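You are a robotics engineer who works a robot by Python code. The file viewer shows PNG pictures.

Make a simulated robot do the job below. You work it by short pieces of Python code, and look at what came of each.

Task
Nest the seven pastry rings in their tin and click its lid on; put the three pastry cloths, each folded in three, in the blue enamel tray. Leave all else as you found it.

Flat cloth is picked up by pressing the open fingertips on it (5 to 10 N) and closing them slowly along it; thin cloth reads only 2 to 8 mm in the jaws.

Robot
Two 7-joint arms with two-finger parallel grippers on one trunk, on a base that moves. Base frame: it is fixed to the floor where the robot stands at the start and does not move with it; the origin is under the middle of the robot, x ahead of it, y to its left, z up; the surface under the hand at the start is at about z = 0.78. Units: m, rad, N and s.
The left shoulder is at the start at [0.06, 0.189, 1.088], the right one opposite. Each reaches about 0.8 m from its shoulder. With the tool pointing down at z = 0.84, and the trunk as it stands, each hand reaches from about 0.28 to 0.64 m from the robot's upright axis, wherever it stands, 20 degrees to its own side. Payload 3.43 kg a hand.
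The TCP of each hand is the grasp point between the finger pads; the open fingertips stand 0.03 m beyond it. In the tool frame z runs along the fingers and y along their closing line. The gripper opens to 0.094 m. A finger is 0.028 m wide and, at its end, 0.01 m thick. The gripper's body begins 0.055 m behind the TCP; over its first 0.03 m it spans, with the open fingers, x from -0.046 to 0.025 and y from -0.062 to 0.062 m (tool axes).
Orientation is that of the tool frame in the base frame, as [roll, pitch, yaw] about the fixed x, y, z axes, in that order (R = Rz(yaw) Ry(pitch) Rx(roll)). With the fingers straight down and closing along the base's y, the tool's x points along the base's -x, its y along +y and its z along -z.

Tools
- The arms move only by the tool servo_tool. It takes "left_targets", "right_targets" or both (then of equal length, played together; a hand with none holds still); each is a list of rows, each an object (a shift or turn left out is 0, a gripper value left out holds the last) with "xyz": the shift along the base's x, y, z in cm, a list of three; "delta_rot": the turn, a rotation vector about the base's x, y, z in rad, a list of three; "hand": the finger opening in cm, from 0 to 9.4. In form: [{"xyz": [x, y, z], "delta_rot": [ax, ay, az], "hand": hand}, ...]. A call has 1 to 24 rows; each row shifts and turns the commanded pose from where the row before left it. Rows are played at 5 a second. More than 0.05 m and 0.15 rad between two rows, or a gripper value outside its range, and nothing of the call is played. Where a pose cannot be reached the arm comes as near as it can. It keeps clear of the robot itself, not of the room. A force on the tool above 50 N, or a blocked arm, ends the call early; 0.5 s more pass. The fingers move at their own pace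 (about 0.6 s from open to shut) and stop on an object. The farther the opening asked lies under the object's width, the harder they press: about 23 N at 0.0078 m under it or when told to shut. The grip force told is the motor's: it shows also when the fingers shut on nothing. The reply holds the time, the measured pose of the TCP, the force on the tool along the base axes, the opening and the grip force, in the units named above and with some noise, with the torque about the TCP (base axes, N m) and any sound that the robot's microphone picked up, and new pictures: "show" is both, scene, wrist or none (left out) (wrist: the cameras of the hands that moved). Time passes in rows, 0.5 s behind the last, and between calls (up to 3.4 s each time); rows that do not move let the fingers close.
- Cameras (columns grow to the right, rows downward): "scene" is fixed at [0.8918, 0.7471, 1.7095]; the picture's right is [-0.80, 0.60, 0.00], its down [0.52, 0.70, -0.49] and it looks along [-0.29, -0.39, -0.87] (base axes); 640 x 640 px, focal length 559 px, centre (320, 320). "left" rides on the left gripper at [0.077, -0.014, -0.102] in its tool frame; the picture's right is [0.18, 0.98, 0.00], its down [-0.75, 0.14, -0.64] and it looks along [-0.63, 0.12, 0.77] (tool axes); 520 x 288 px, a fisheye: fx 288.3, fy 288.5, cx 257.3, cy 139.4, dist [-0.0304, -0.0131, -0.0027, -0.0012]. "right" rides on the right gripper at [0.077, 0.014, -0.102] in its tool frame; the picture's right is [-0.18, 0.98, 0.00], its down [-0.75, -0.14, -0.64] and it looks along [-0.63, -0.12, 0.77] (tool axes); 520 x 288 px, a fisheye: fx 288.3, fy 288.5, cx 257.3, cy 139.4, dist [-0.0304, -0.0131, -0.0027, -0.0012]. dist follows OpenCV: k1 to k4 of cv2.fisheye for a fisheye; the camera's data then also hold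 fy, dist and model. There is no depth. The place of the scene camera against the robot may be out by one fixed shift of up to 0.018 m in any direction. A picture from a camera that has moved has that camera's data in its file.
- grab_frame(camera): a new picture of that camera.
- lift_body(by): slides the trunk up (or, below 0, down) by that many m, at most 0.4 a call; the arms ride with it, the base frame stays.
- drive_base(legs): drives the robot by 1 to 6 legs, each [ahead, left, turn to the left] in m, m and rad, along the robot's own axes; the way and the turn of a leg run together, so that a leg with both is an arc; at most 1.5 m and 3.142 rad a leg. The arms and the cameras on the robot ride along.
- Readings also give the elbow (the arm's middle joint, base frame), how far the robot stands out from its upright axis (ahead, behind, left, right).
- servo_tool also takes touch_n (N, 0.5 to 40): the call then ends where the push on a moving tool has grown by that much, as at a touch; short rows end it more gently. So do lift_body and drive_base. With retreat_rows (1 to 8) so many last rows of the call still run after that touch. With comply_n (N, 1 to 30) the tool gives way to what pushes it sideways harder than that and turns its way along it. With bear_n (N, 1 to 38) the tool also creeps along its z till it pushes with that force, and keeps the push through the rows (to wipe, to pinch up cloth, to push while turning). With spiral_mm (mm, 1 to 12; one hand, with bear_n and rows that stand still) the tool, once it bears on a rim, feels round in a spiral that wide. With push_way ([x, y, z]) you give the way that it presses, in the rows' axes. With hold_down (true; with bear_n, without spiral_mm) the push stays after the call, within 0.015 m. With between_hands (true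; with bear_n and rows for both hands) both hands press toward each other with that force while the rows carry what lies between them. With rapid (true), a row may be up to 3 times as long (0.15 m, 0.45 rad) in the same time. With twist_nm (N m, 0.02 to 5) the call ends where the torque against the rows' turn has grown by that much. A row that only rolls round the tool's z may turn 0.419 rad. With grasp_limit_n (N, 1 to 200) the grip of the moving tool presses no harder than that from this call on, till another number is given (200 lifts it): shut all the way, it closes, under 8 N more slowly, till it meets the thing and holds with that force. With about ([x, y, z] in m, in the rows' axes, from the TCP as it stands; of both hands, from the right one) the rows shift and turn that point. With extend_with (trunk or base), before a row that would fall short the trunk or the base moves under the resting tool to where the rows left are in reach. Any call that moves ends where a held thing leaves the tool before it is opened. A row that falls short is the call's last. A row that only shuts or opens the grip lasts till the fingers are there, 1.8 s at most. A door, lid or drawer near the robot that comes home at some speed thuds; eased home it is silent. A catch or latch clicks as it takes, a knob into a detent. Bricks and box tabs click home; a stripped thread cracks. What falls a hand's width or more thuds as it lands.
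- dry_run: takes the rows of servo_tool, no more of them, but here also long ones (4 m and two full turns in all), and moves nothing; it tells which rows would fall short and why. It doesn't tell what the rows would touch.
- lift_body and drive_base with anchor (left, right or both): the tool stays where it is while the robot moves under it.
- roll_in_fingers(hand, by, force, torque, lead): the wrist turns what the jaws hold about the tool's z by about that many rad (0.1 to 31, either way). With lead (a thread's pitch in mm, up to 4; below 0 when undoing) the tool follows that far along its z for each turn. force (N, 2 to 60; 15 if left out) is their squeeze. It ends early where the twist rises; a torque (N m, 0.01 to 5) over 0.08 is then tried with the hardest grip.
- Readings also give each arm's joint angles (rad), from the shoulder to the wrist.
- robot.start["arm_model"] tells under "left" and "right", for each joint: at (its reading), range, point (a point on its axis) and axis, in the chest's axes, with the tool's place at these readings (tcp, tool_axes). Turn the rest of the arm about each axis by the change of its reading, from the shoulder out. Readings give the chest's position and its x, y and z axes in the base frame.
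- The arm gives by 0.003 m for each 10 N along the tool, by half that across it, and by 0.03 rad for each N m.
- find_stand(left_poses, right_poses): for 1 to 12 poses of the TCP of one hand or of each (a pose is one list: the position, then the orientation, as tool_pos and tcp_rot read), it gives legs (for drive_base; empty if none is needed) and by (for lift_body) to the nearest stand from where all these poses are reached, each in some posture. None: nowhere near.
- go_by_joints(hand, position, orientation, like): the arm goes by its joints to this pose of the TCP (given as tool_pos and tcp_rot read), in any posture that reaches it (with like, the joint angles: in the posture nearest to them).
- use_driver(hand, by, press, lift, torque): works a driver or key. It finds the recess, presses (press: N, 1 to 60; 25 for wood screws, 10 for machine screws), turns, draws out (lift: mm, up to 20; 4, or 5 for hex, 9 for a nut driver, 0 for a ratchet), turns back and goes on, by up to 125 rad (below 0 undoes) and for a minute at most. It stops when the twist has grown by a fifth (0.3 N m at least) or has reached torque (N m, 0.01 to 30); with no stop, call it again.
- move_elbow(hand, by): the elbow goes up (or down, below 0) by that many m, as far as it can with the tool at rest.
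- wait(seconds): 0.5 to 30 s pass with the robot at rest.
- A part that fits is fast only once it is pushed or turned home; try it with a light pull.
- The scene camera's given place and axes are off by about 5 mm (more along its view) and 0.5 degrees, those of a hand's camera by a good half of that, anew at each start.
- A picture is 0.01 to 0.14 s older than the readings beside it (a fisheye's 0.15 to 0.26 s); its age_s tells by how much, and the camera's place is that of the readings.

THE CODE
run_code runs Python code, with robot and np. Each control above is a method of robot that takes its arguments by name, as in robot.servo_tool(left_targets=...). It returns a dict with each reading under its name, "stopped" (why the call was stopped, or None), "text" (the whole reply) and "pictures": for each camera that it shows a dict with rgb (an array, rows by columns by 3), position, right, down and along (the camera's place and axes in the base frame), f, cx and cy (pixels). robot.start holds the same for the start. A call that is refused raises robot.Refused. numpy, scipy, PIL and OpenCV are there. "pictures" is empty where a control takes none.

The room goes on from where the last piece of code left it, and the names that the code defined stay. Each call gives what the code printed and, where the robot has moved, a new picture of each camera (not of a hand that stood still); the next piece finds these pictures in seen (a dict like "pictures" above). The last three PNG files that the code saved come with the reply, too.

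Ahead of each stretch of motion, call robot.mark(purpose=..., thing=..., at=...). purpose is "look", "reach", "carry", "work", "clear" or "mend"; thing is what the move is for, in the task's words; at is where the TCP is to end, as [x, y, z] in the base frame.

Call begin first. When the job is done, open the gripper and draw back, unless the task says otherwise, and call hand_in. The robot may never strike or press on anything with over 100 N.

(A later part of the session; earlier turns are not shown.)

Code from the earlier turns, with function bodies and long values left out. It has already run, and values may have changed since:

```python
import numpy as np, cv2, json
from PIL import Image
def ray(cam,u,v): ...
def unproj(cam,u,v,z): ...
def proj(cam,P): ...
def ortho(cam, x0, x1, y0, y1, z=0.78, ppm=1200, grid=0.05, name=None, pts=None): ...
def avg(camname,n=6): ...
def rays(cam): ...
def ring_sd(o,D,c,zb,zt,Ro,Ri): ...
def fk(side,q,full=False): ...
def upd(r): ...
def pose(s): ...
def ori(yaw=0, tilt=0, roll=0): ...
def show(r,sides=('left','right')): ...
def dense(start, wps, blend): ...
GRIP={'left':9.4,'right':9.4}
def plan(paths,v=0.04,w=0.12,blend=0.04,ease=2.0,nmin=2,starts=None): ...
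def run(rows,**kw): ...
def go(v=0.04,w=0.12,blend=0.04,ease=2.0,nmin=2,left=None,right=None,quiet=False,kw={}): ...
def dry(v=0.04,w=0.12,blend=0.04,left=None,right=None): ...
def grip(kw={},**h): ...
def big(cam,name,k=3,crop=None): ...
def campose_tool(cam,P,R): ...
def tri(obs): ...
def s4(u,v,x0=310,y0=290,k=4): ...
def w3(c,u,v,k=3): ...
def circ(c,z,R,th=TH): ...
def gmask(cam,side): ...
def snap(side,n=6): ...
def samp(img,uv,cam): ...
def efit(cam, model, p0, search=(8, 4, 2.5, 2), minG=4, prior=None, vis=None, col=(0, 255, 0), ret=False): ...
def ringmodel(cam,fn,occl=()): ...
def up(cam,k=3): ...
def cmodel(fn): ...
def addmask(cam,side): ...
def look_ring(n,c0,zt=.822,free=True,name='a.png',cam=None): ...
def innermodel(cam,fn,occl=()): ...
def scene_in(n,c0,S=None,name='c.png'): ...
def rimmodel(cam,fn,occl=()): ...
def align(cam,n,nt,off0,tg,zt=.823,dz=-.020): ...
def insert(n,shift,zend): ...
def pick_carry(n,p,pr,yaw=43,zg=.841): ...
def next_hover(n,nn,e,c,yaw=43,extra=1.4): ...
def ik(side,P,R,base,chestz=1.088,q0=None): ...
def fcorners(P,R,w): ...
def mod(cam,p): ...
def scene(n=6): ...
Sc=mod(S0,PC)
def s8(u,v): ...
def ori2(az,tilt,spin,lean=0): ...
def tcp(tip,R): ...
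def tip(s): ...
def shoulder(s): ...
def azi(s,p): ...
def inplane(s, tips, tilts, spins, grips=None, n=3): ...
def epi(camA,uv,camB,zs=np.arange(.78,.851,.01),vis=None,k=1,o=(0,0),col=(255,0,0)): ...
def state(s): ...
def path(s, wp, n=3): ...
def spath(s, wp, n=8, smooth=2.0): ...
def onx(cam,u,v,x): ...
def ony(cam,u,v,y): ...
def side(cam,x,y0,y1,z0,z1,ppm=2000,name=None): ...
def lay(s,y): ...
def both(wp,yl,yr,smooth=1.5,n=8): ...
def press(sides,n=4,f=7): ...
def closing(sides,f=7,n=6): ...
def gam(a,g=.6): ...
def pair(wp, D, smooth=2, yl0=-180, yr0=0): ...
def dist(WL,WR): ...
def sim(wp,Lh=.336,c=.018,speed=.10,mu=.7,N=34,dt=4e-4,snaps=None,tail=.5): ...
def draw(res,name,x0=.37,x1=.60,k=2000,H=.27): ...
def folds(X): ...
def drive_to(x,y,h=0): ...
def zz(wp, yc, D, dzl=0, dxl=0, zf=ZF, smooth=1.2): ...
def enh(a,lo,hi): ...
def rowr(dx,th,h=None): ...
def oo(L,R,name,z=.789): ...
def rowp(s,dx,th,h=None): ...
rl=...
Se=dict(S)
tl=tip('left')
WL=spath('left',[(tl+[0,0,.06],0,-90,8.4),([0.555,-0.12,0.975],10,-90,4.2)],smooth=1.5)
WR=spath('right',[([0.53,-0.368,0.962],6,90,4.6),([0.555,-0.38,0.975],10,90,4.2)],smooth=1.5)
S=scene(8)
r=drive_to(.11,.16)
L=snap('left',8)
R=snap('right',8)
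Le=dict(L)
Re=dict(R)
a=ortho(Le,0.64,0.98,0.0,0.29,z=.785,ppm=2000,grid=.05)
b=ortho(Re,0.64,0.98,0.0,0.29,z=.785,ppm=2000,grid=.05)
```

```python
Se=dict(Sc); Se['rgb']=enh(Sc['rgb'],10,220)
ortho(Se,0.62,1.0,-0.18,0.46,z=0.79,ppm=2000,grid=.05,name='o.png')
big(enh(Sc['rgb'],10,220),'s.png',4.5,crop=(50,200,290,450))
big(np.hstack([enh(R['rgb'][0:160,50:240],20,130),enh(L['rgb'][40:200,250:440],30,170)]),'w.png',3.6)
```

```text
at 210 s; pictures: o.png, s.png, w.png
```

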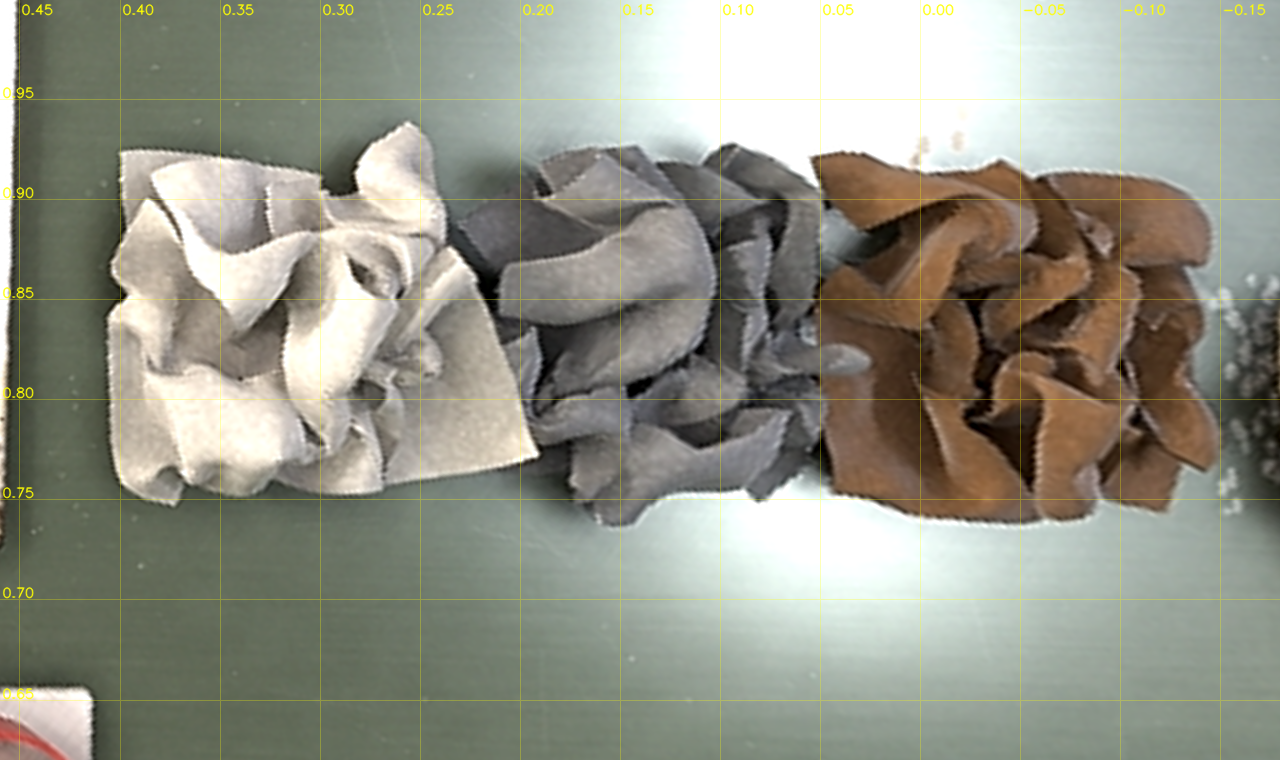

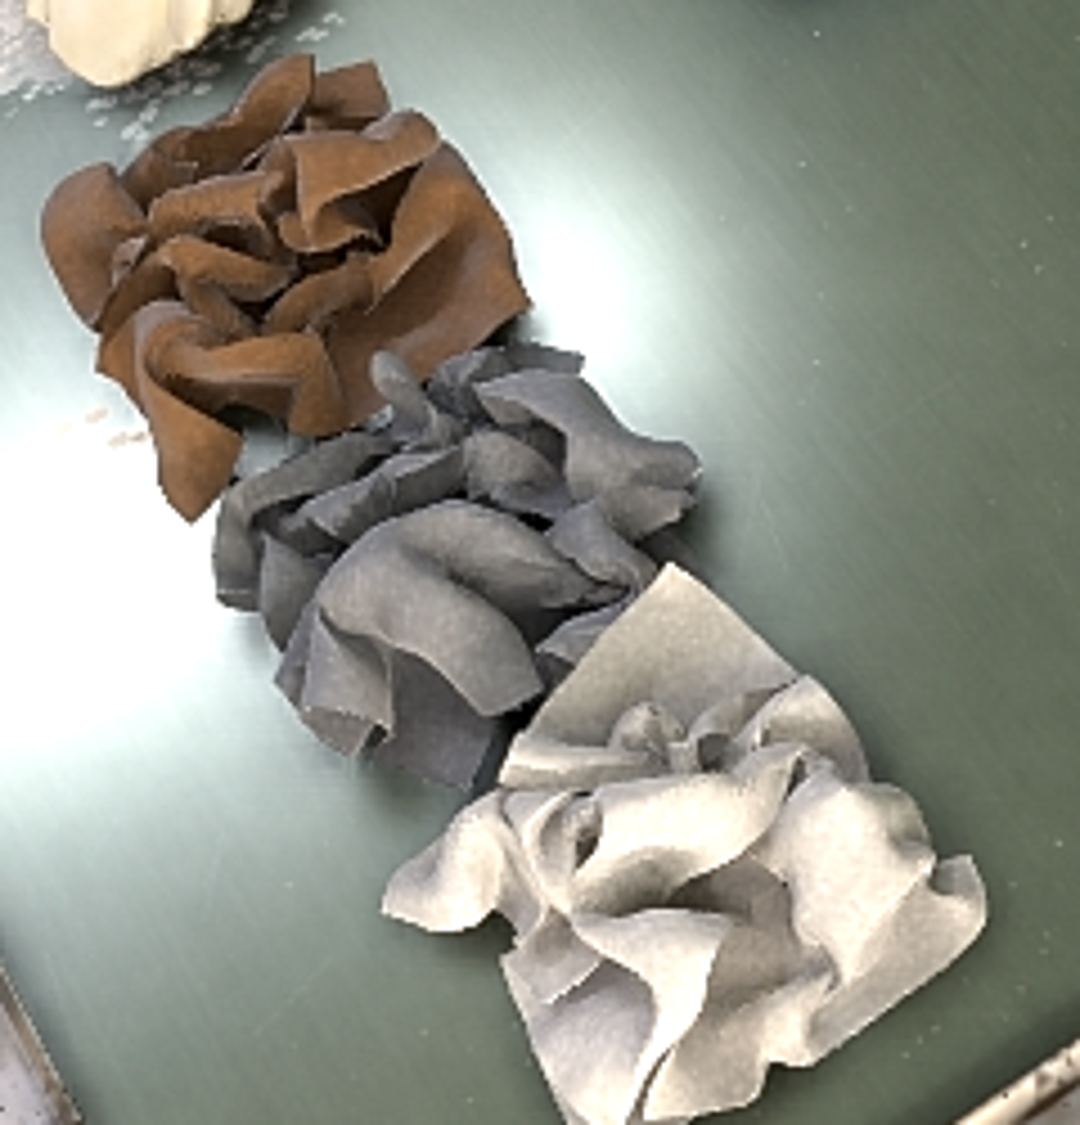

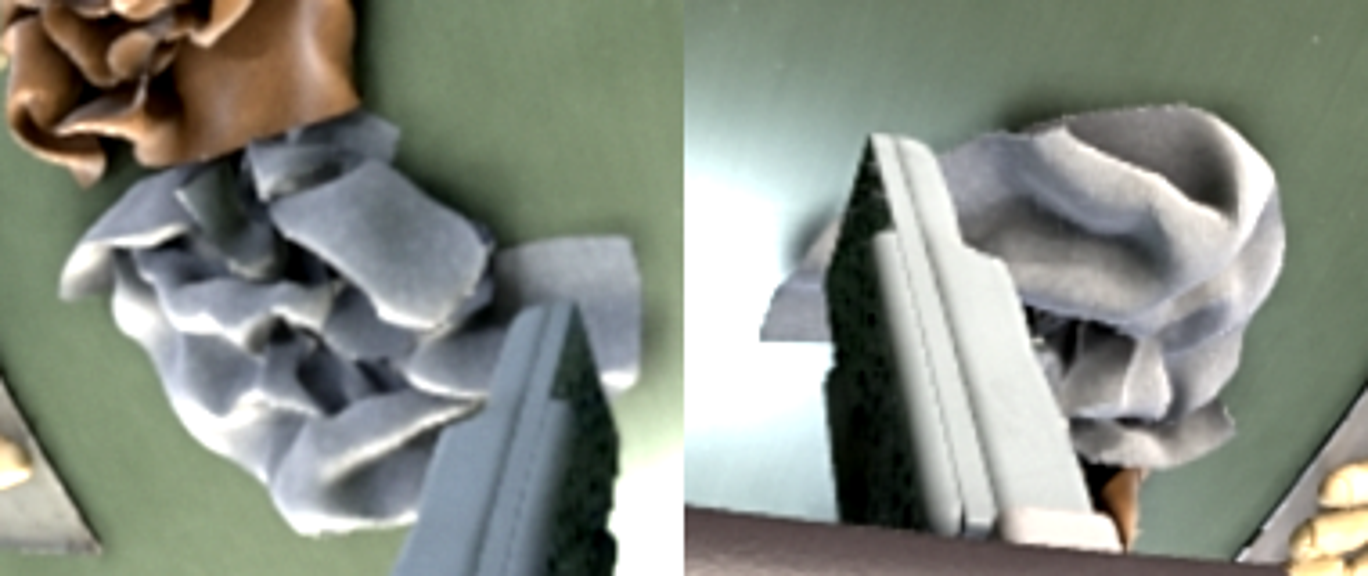

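```python
WR=spath('right',[([0.675,0.125,0.89],3,90,3.6),([0.697,0.142,0.825],0,90,3.6)],smooth=2.5)
dry(right=WR)
dry(right=spath('right',[([0.675,0.125,0.89],3,90,3.6),([0.697,0.142,0.825],0,90,3.6),([0.70,0.142,0.78],0,90,3.6)],smooth=2.5))
```

```text
N 8 every row is in reach
N 9 every row is in reach
at 210 s; pictures: scene
```

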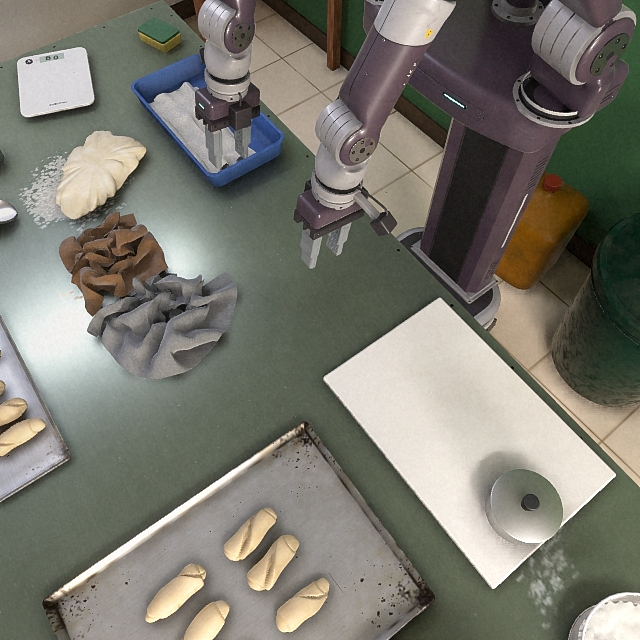

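```python
robot.mark(purpose='reach',thing='grey pastry cloth',at=[0.697,0.142,0.855])
r=go(right=WR,blend=0,v=.035,ease=2)
R=snap('right',6); Re=dict(R); Re['rgb']=enh(R['rgb'],10,150)
a=ortho(Re,0.64,0.78,0.08,0.22,z=.785,ppm=5000,grid=.02,name='o.png')
big(Re,'w.png',2); print(tip('right'),r['right_joint angles'])
```

```text
rows 9
t 212.2 stopped: None base [0.1014, 0.1767, 0.017] chest z 1.2112
  right [0.6972, 0.1443, 0.8549] yaw/tilt/roll [89.9 -0.2  0.1] F [-0.2, 0.2, 0.5] w 0.0378 g 0.2
  * right joints allow a turn about the tool's z of [4.189, -1.571]
[0.69715202 0.14421011 0.82490017] [-0.269, 1.557, -0.159, 0.864, -0.005, 0.88, -1.281]
at 212 s; pictures: scene, right, o.png, w.png
```

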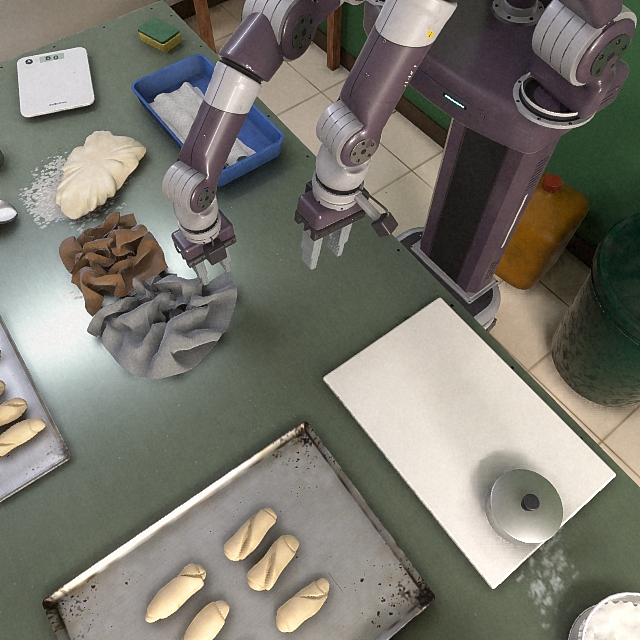

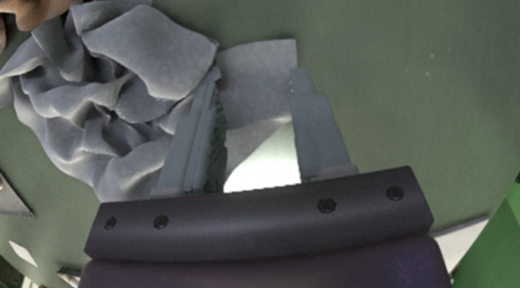

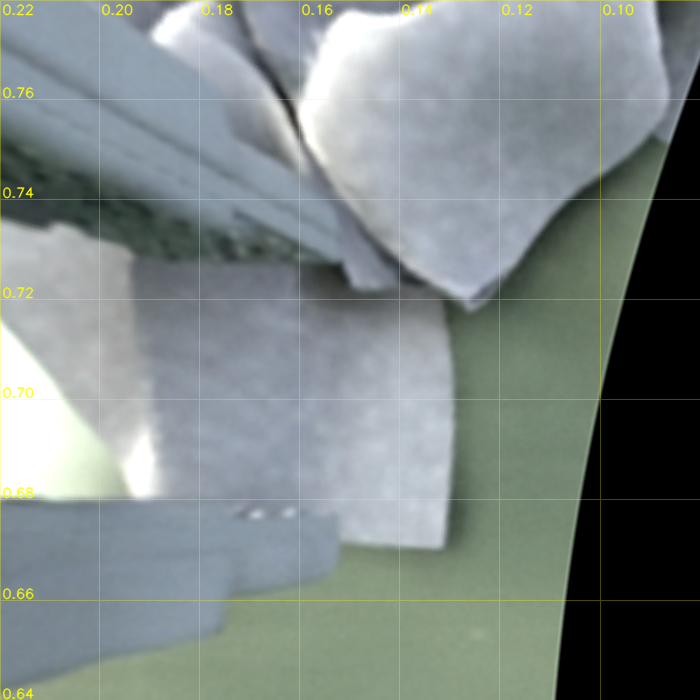

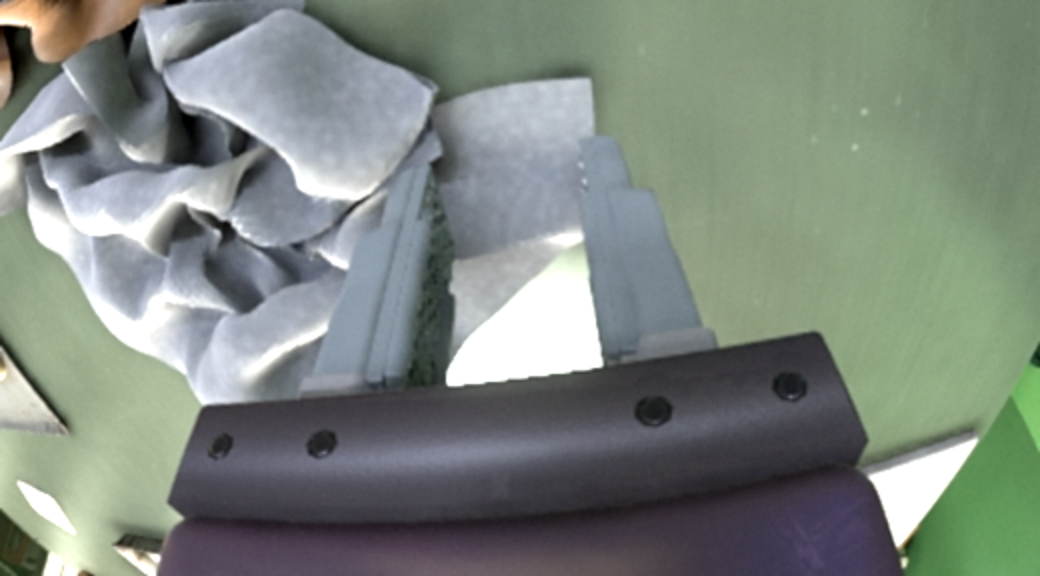

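```python
WR=spath('right',[([0.6940,0.149,0.805],0,90,3.0),([0.6940,0.149,0.7875],0,90,3.0)],smooth=1.5)
r=go(right=WR,blend=0,v=.016,ease=1.5)
robot.mark(purpose='work',thing='grey pastry cloth: pinch its corner',at=[0.694,0.149,0.813])
r=press(('right',),n=4,f=8); print(r['right_torque'],tip('right'))
R=snap('right',3); a=R['rgb'][0:170,110:400]
def pinch(sides,f=7):
    rows={}
    for s in sides:
        g=GRIP[s]; xs=list(np.linspace(g,0.9,4)[1:])+[0]
        rows[s]=[{'hand':round(float(x),2)} for x in xs]+[{}]
    r=run(rows,bear_n=f); show(r,sides); return r
r=pinch(('right',))
R=snap('right',3); big(enh(np.vstack([a,R['rgb'][0:170,110:400]]),10,160),'w.png',3)
```

```text
rows 4
t 214.6 stopped: None base [0.1014, 0.1767, 0.017] chest z 1.2112
  right [0.694, 0.1484, 0.818] yaw/tilt/roll [90.4  0.1  0.2] F [-0.2, 0.3, 0.3] w 0.0279 g 0.0
  * right joints allow a turn about the tool's z of [4.189, -1.745]
t 216.2 stopped: None base [0.1014, 0.1767, 0.017] chest z 1.2114
  right [0.6942, 0.1488, 0.8139] yaw/tilt/roll [90.3  0.1 -0. ] F [-0.9, 0.5, 8.6] w 0.0279 g 1.2
  * left_mean force [0.22, -0.09, 0.1]
  * right_mean force [-0.03, 0.67, 6.36]
  * right joints allow a turn about the tool's z of [4.189, -1.745]
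[-0.03, 0.04, 0.02] [0.69421749 0.14886008 0.78390007]
t 222.2 stopped: None base [0.1014, 0.1767, 0.017] chest z 1.2113
  right [0.6947, 0.1486, 0.8139] yaw/tilt/roll [89.9  0.3 -0.1] F [-0.8, 1.0, 7.0] w 0.0022 g 2.6
  * left_mean force [0.25, -0.11, 0.09]
  * right_mean force [-0.79, 0.88, 7.14]
  * right joints allow a turn about the tool's z of [4.189, -1.745]
at 222 s; pictures: scene, right, w.png
```

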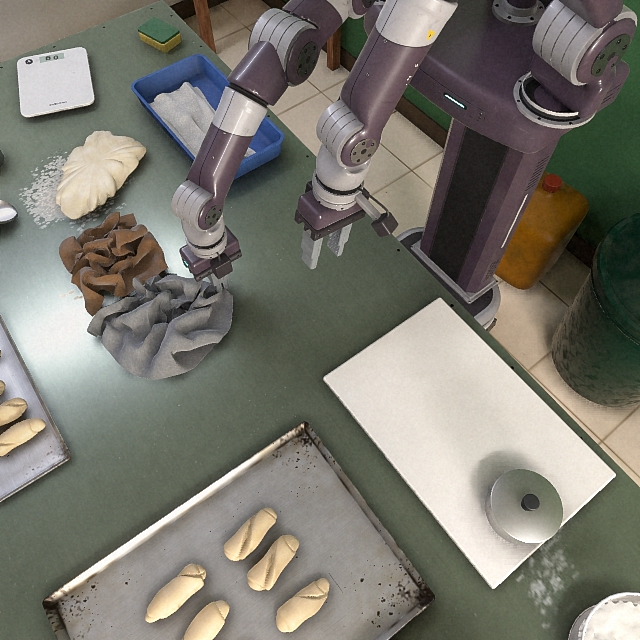

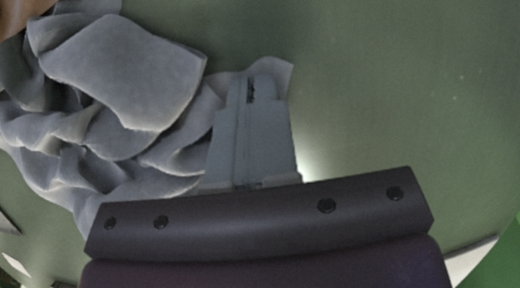

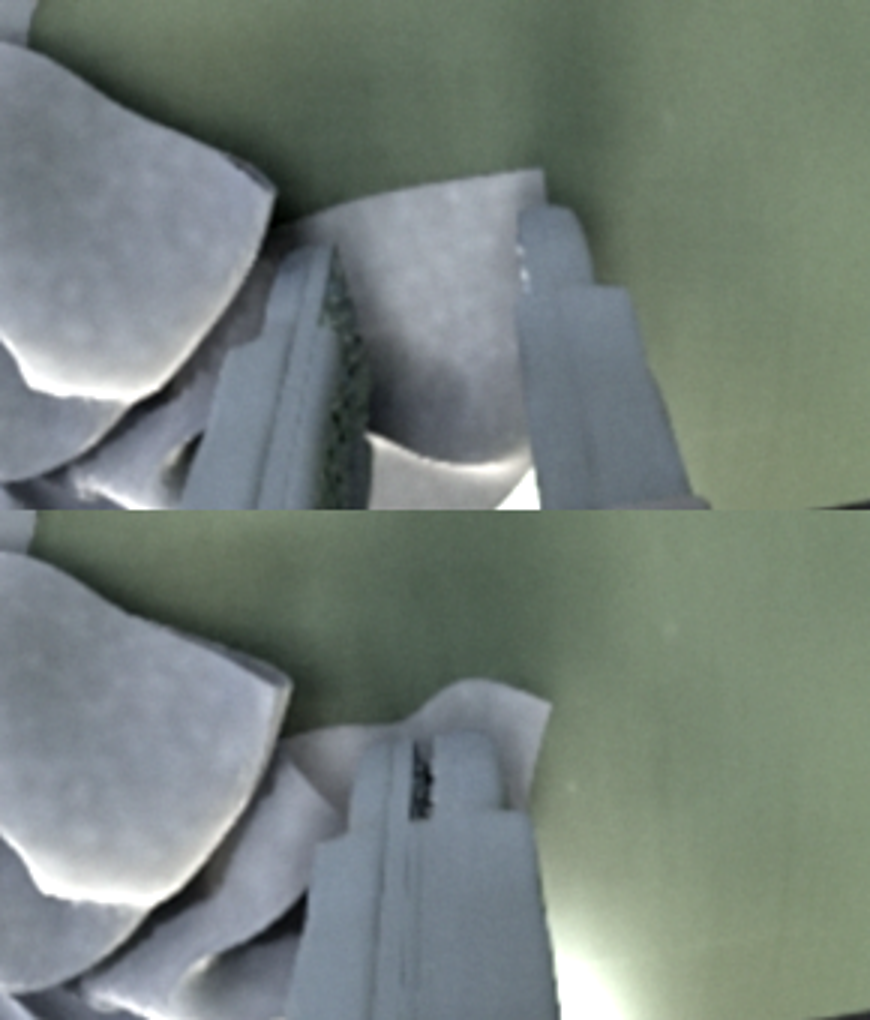

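```python
r=run({'right':[{'xyz':[0,0,.6],'hand':0},{'xyz':[0,0,.7]},{'xyz':[0,0,.4]}]}); show(r,('right',))
R=snap('right',5); Re=dict(R); Re['rgb']=enh(R['rgb'],10,160)
big(Re['rgb'][0:190,60:420],'w.png',3)
a=ortho(Re,0.64,0.78,0.09,0.23,z=.785,ppm=5000,grid=.02,name='o.png')
S=scene(8); big(enh(S['rgb'],10,190),'s.png',8,crop=(150,240,260,340))
```

```text
t 223.1 stopped: None base [0.1014, 0.1767, 0.017] chest z 1.2114
  right [0.6941, 0.1482, 0.8284] yaw/tilt/roll [89.9  0.2 -0. ] F [-0.3, 0.5, 0.5] w 0.0022 g 2.3
  * right joints allow a turn about the tool's z of [4.189, -1.745]
at 223 s; pictures: scene, right, w.png, o.png, s.png
```

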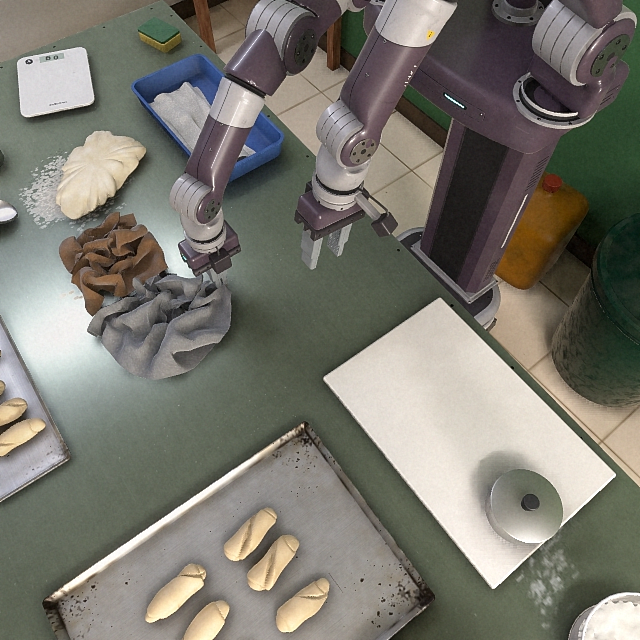

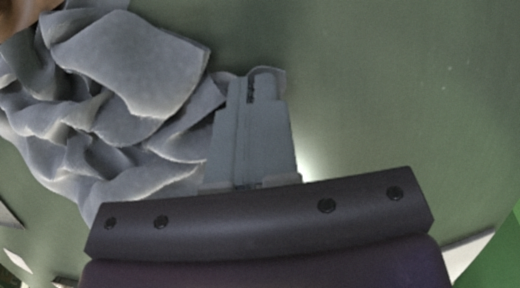

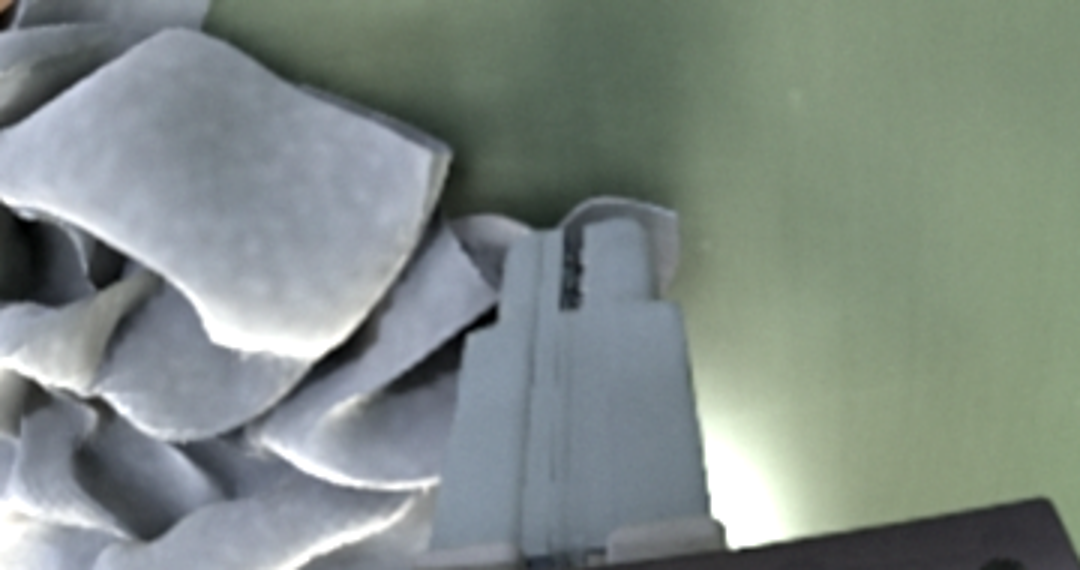

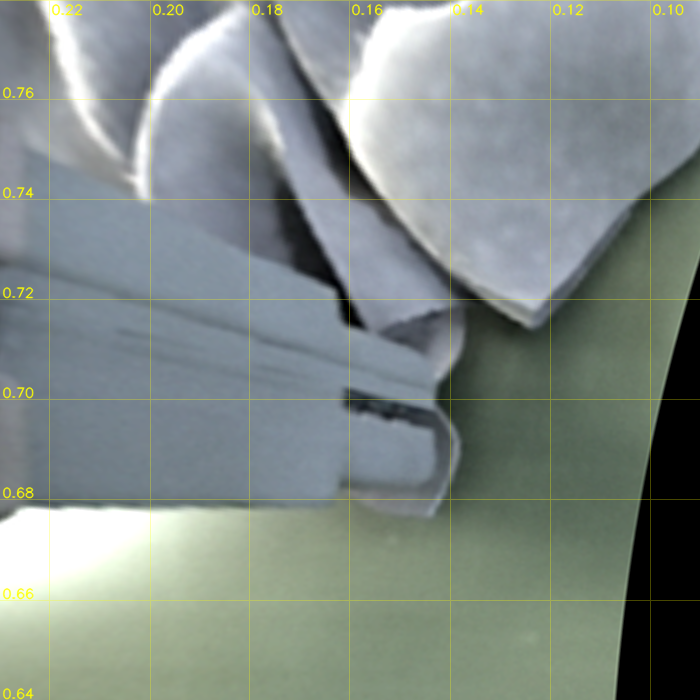

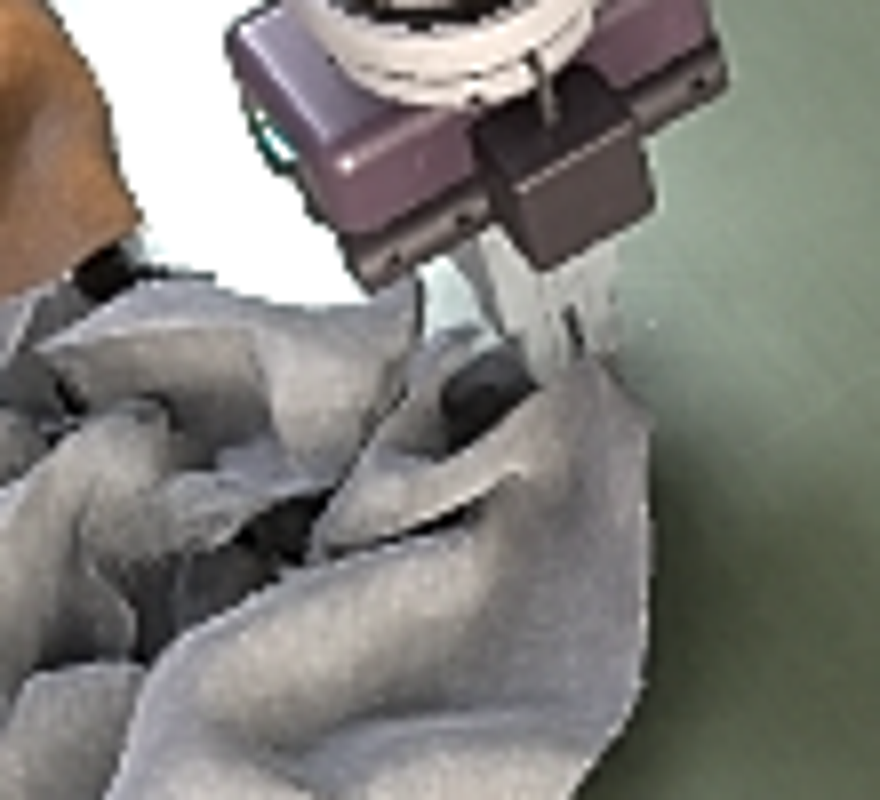

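```python
r=run({'right':[{'hand':0}]},grasp_limit_n=20); show(r,('right',))
R=snap('right',3); big(enh(R['rgb'],10,160)[0:190,60:420],'w.png',3)
```

```text
t 223.7 stopped: None base [0.1014, 0.1767, 0.017] chest z 1.2114
  right [0.6942, 0.1484, 0.8279] yaw/tilt/roll [89.9  0.2  0.1] F [-0.4, 0.6, 0.4] w 0.0019 g 22.6
  * left_mean force [0.26, -0.12, 0.15]
  * right_mean force [-0.35, 0.45, 0.3]
  * right joints allow a turn about the tool's z of [4.189, -1.745]
at 224 s; pictures: scene, w.png
```

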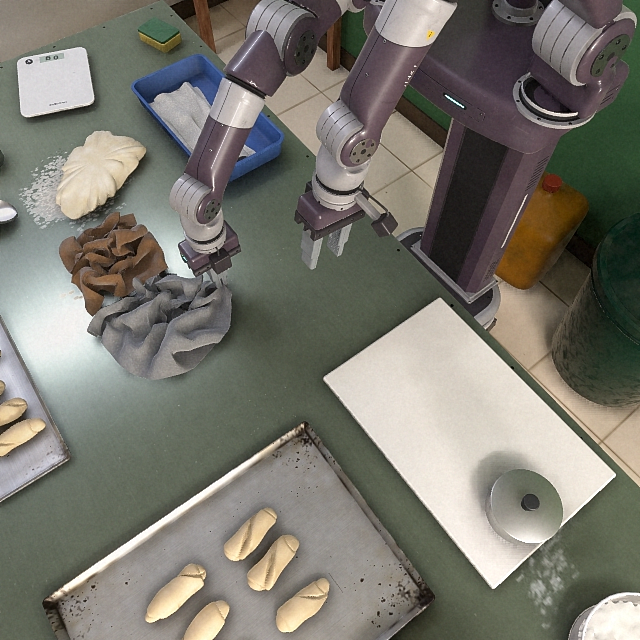

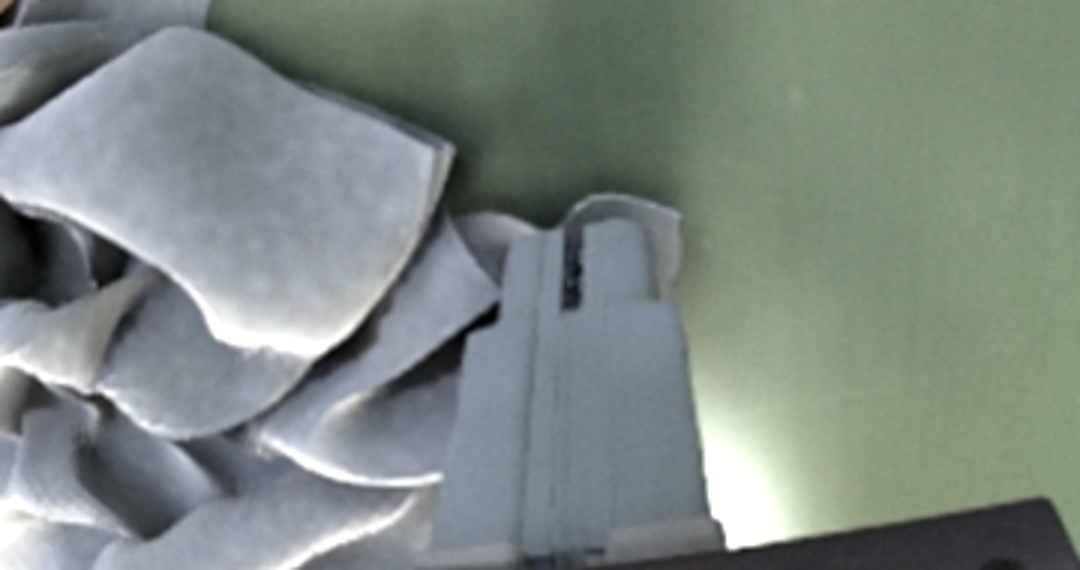

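```python
robot.mark(purpose='work',thing='grey pastry cloth: draw it open',at=[0.50,0.08,1.03])
WR=spath('right',[([0.64,0.135,0.88],2,90),([0.50,0.08,1.0],4,90)],smooth=2.5)
r=go(right=WR,blend=0,v=.022,ease=2)
S=scene(10); big(enh(S['rgb'],10,200),'s.png',4,crop=(50,130,330,400))
L=snap('left',5); R=snap('right',5)
big(enh(np.vstack([L['rgb'],R['rgb']]),10,170),'w.png',2)
```

```text
rows 16
t 227.4 stopped: None base [0.1014, 0.1767, 0.017] chest z 1.2115
  right [0.4978, 0.0794, 1.0304] yaw/tilt/roll [90.2  0.7 -4. ] F [0.1, 0.5, 0.2] w 0.0019 g 23.1
  * right joints allow a turn about the tool's z of [4.189, -1.745]
at 229 s; pictures: scene, right, s.png, w.png
```

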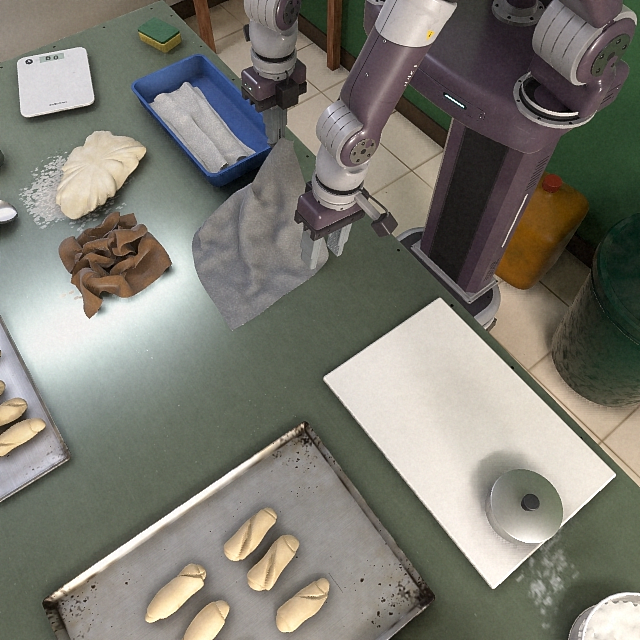

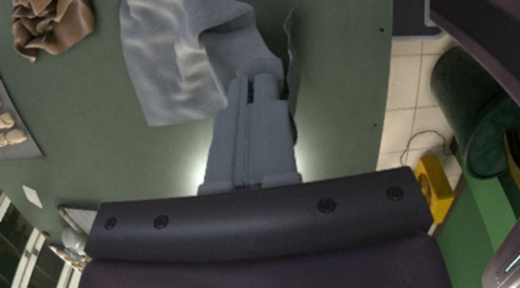

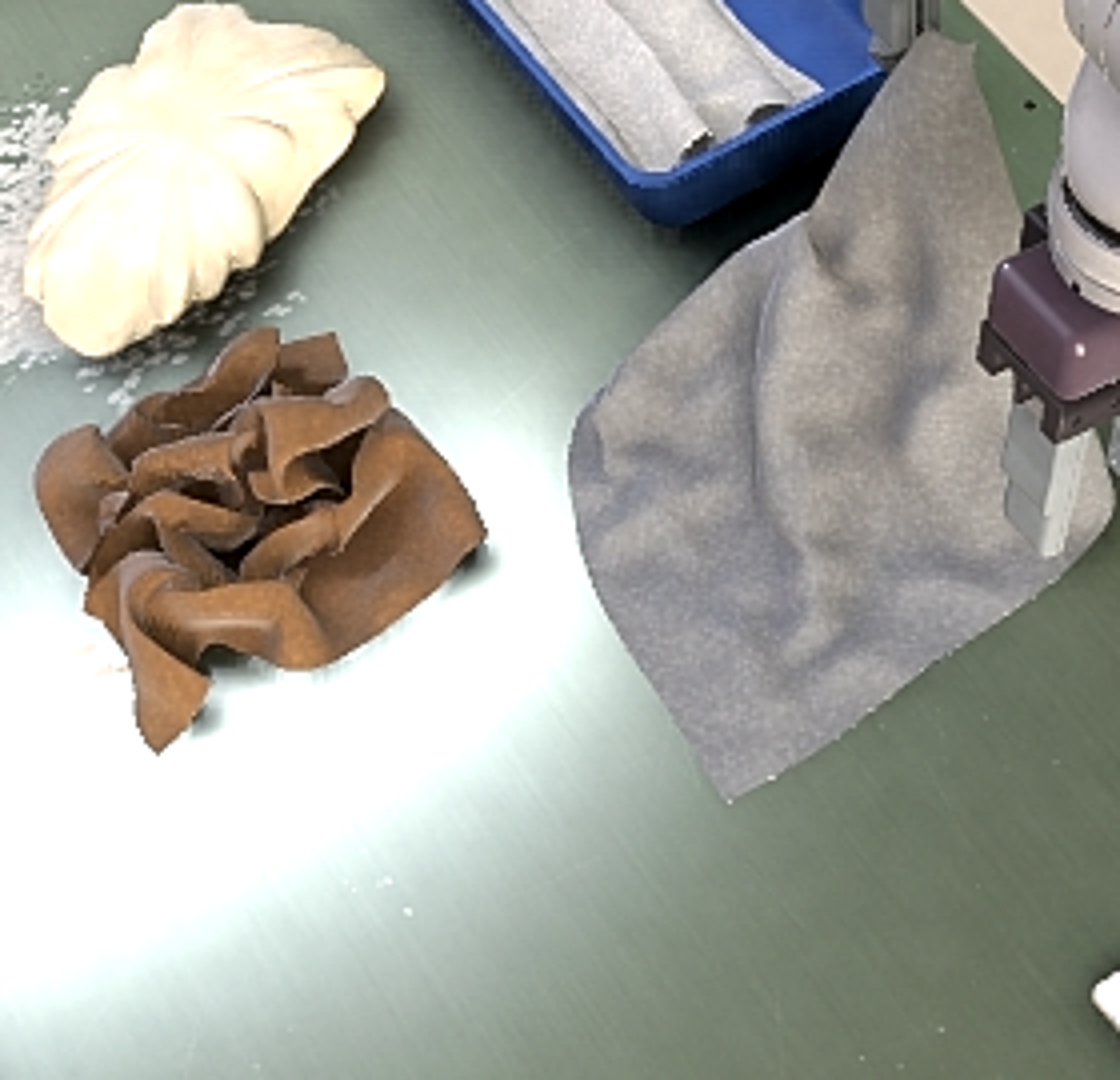

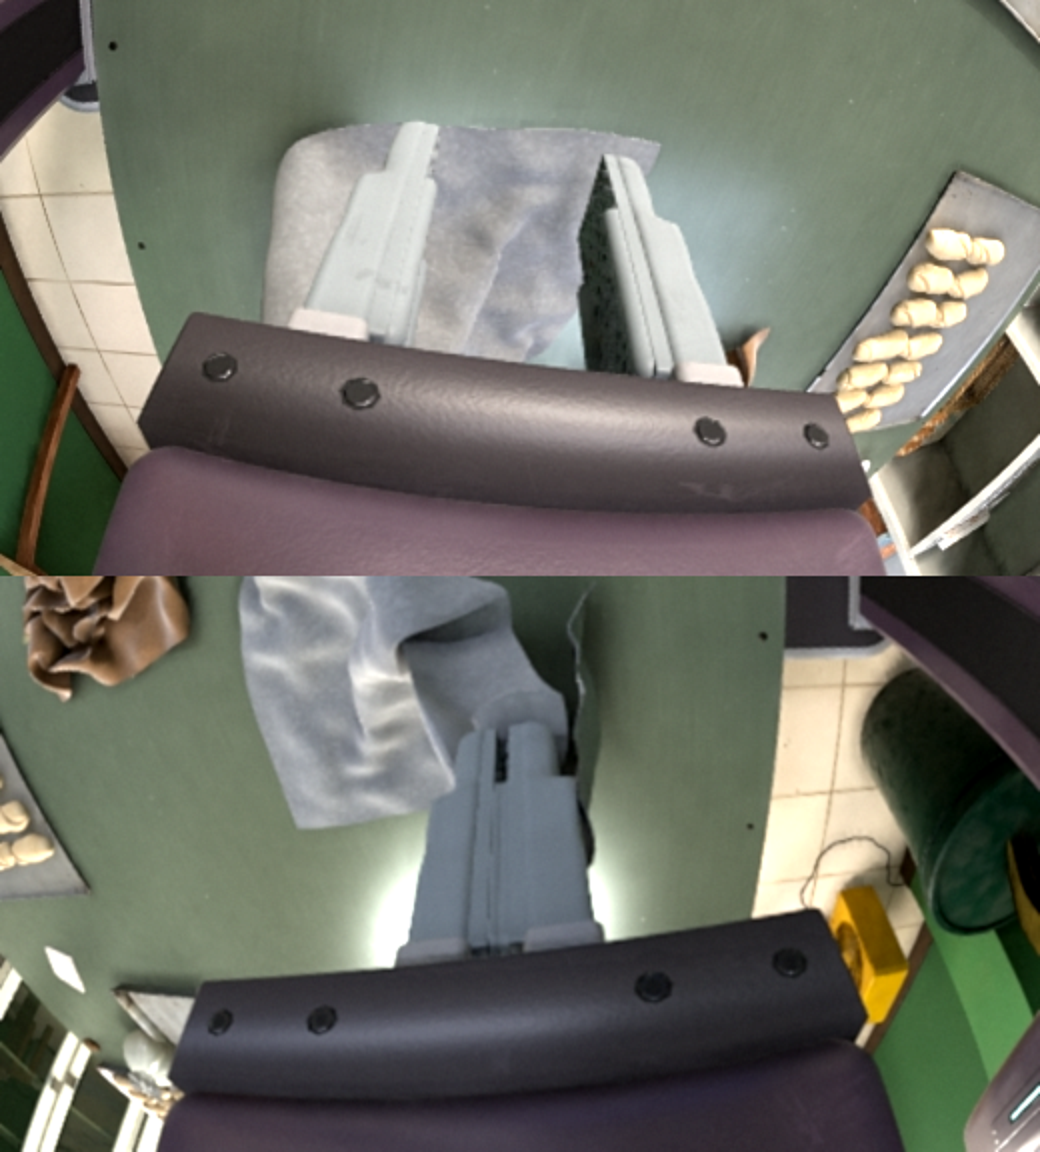

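```python
Se=dict(S); Se['rgb']=enh(S['rgb'],10,170); Le=dict(L); Le['rgb']=enh(L['rgb'],10,170); Re=dict(R); Re['rgb']=enh(R['rgb'],10,150)
ims=[ortho(c,0.38,0.76,-0.06,0.27,z=.783,ppm=1500,grid=.05) for c in (Se,Le,Re)]
Image.fromarray(np.hstack(ims)).save('o.png')
big(enh(R['rgb'],5,110)[0:170,100:340],'w.png',5)
print(R['position'],L['position'])
```

```text
[4.7540e-01 1.0000e-03 1.1294e+00] [0.5411 0.3917 1.099 ]
at 229 s; pictures: o.png, w.png
```

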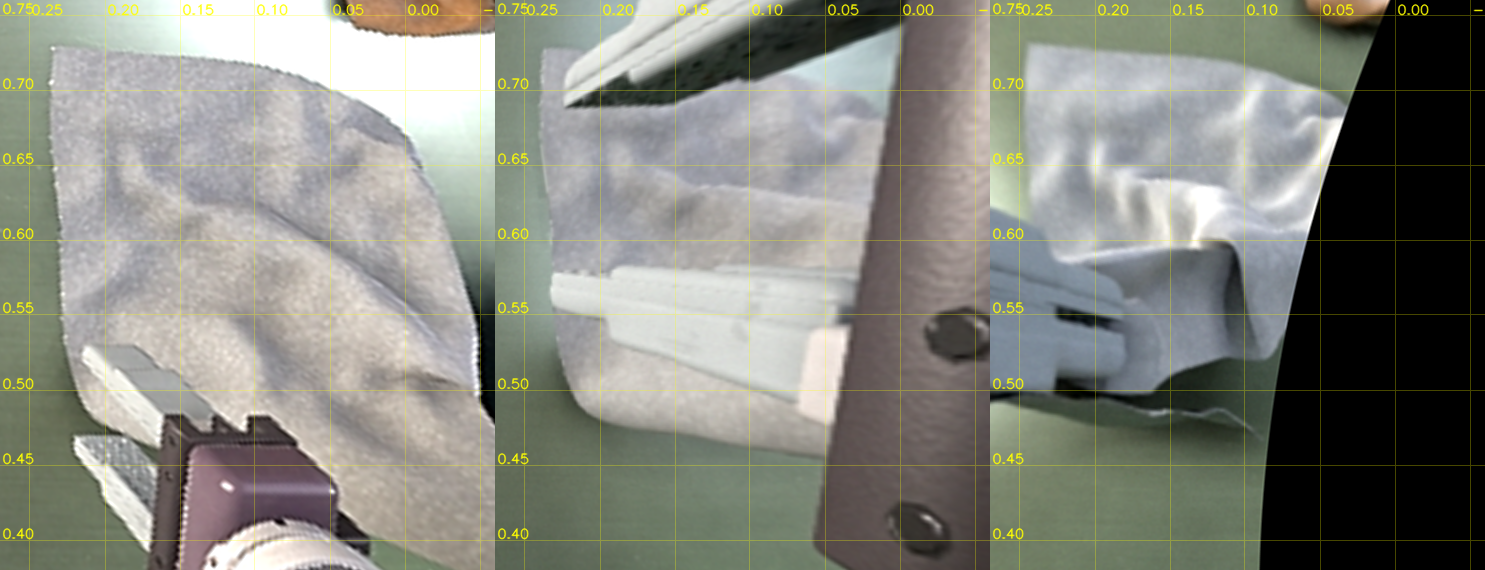

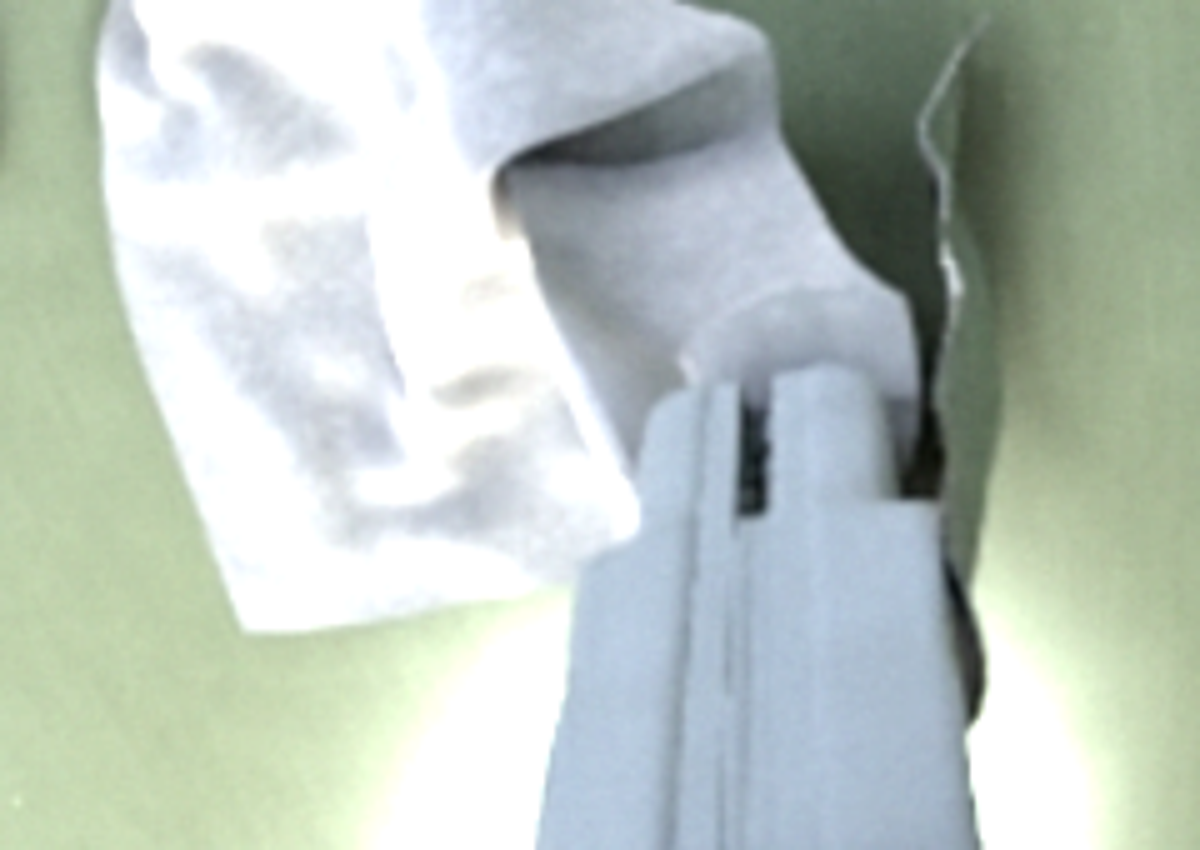

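```python
print(state('left'),state('right'))
for tilt in (15,25,35):
    WR=spath('right',[([0.53,0.10,1.13],tilt*.55,70),([0.56,0.125,1.255],tilt,-20)],smooth=2.5)
    dry(right=WR)
WL=spath('left',[([0.52,0.33,0.975],40,-55,6),([0.46,0.29,0.96],68,-14,7)],smooth=2.5)
dry(left=WL)
WR=spath('right',[([0.53,0.10,1.13],14,70),([0.56,0.125,1.255],25,-20)],smooth=2.5)
dry(left=WL,right=WR)
```

```text
(array([0.57775596, 0.31187014, 0.9734189 ]), np.float64(9.58597050286327), np.float64(-81.6042392661973), np.float64(-7.354799301111935)) (array([0.49988472, 0.07976704, 1.00047477]), np.float64(4.027904474053197), np.float64(74.77459102172816), np.float64(15.432186694214833))
N 19 right hand would fall short: row 16, 17, 18 (row 16: joint 6 at its end (1 is at the shoulder); short by 0.007 m and 0.052 rad; the last pose is in reach with the trunk moved by 0.05 m; with extend_with the robot looks for a place from which the rows are in reach)
N 19 every row is in reach
N 19 every row is in reach
N 17 left hand would fall short: row 13, 14, 15, 16 (row 13: the arm would meet the robot's body; short by 0.006 m and 0.07 rad; the last pose is in reach with the trunk moved by 0.1 m; with extend_with the robot looks for a place from which the rows are in reach)
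N 21 left hand would fall short: row 15, 16, 17, 18, 19, 20 (row 15: the arm would meet the robot's body; short by 0.005 m and 0.07 rad; the last pose is in reach with the trunk moved by 0.1 m; with extend_with the robot looks for a place from which the rows are in reach)
at 229 s; pictures: scene
```

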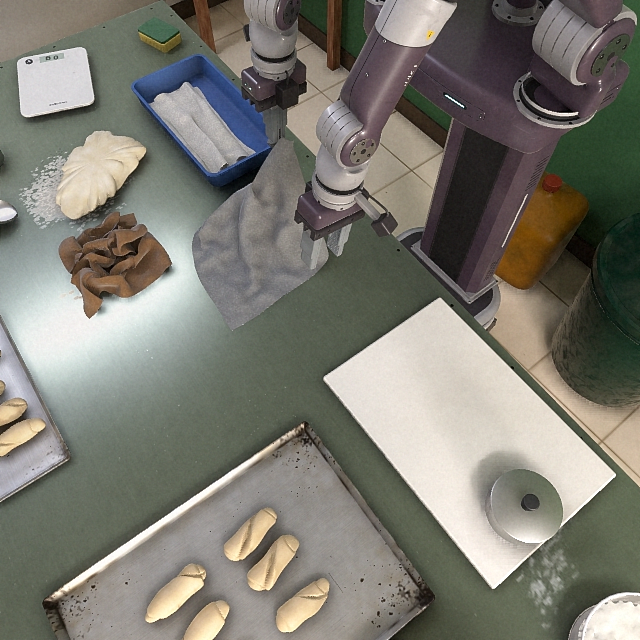

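```python
for xr,tr_,xl,tl_ in ((.64,32,.52,65),(.64,38,.53,70),(.66,38,.55,70)):
    WR=spath('right',[([(0.5+xr)/2,0.11,1.13],tr_*.55,70),([xr,0.15,1.255],tr_,-20)],smooth=2.5)
    WL=spath('left',[([0.56,0.33,0.975],38,-55,6),([xl,0.30,0.96],tl_,-11,7)],smooth=2.5)
    dry(left=WL,right=WR)
```

```text
N 21 every row is in reach
N 21 every row is in reach
N 21 every row is in reach
at 229 s; pictures: scene
```

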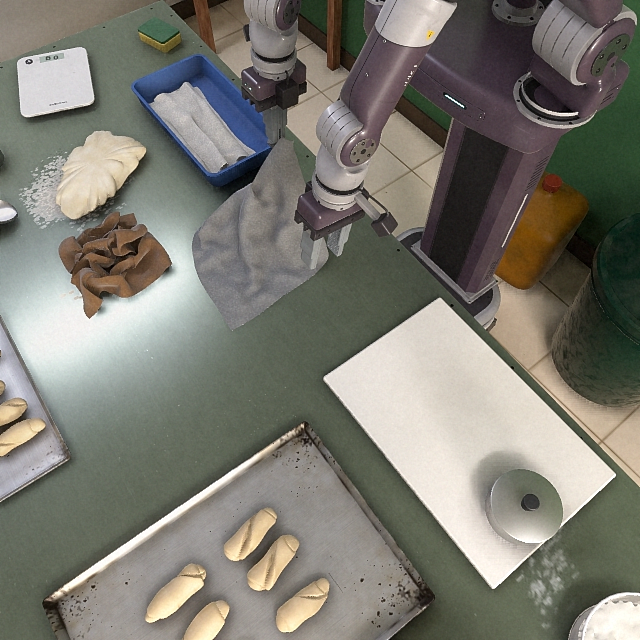

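```python
WR=spath('right',[([0.565,0.125,1.14],18,65),([0.65,0.18,1.255],34,-18)],smooth=2.5)
WL=spath('left',[([0.56,0.335,0.975],38,-55,6),([0.52,0.31,0.96],66,-9,7)],smooth=2.5)
dry(left=WL,right=WR)
robot.mark(purpose='reach',thing='grey pastry cloth: its second corner',at=[0.49,0.31,0.97])
r=go(left=WL,right=WR,blend=0,v=.025,w=.11,ease=3)
S=scene(10); big(enh(S['rgb'],10,200),'s.png',3,crop=(80,0,400,360))
L=snap('left',5); R=snap('right',5)
big(enh(np.vstack([L['rgb'],R['rgb']]),10,170),'w.png',2)
```

```text
N 20 every row is in reach
rows 23
t 233.8 stopped: None base [0.1014, 0.1767, 0.017] chest z 1.2115
  left [0.4924, 0.3143, 0.9725] yaw/tilt/roll [-9.4 66.2  0.5] F [0.4, -0.3, 0.5] w 0.0694 g 0.0
  right [0.6346, 0.1737, 1.2801] yaw/tilt/roll [-23.5  25.7  23.2] F [-0.1, 0.3, 0.0] w 0.0019 g 23.4
  * left joints allow a turn about the tool's z of [2.967, -2.967]
  * right joints allow a turn about the tool's z of [2.269, -3.665]
at 237 s; pictures: scene, right, left, s.png, w.png
```

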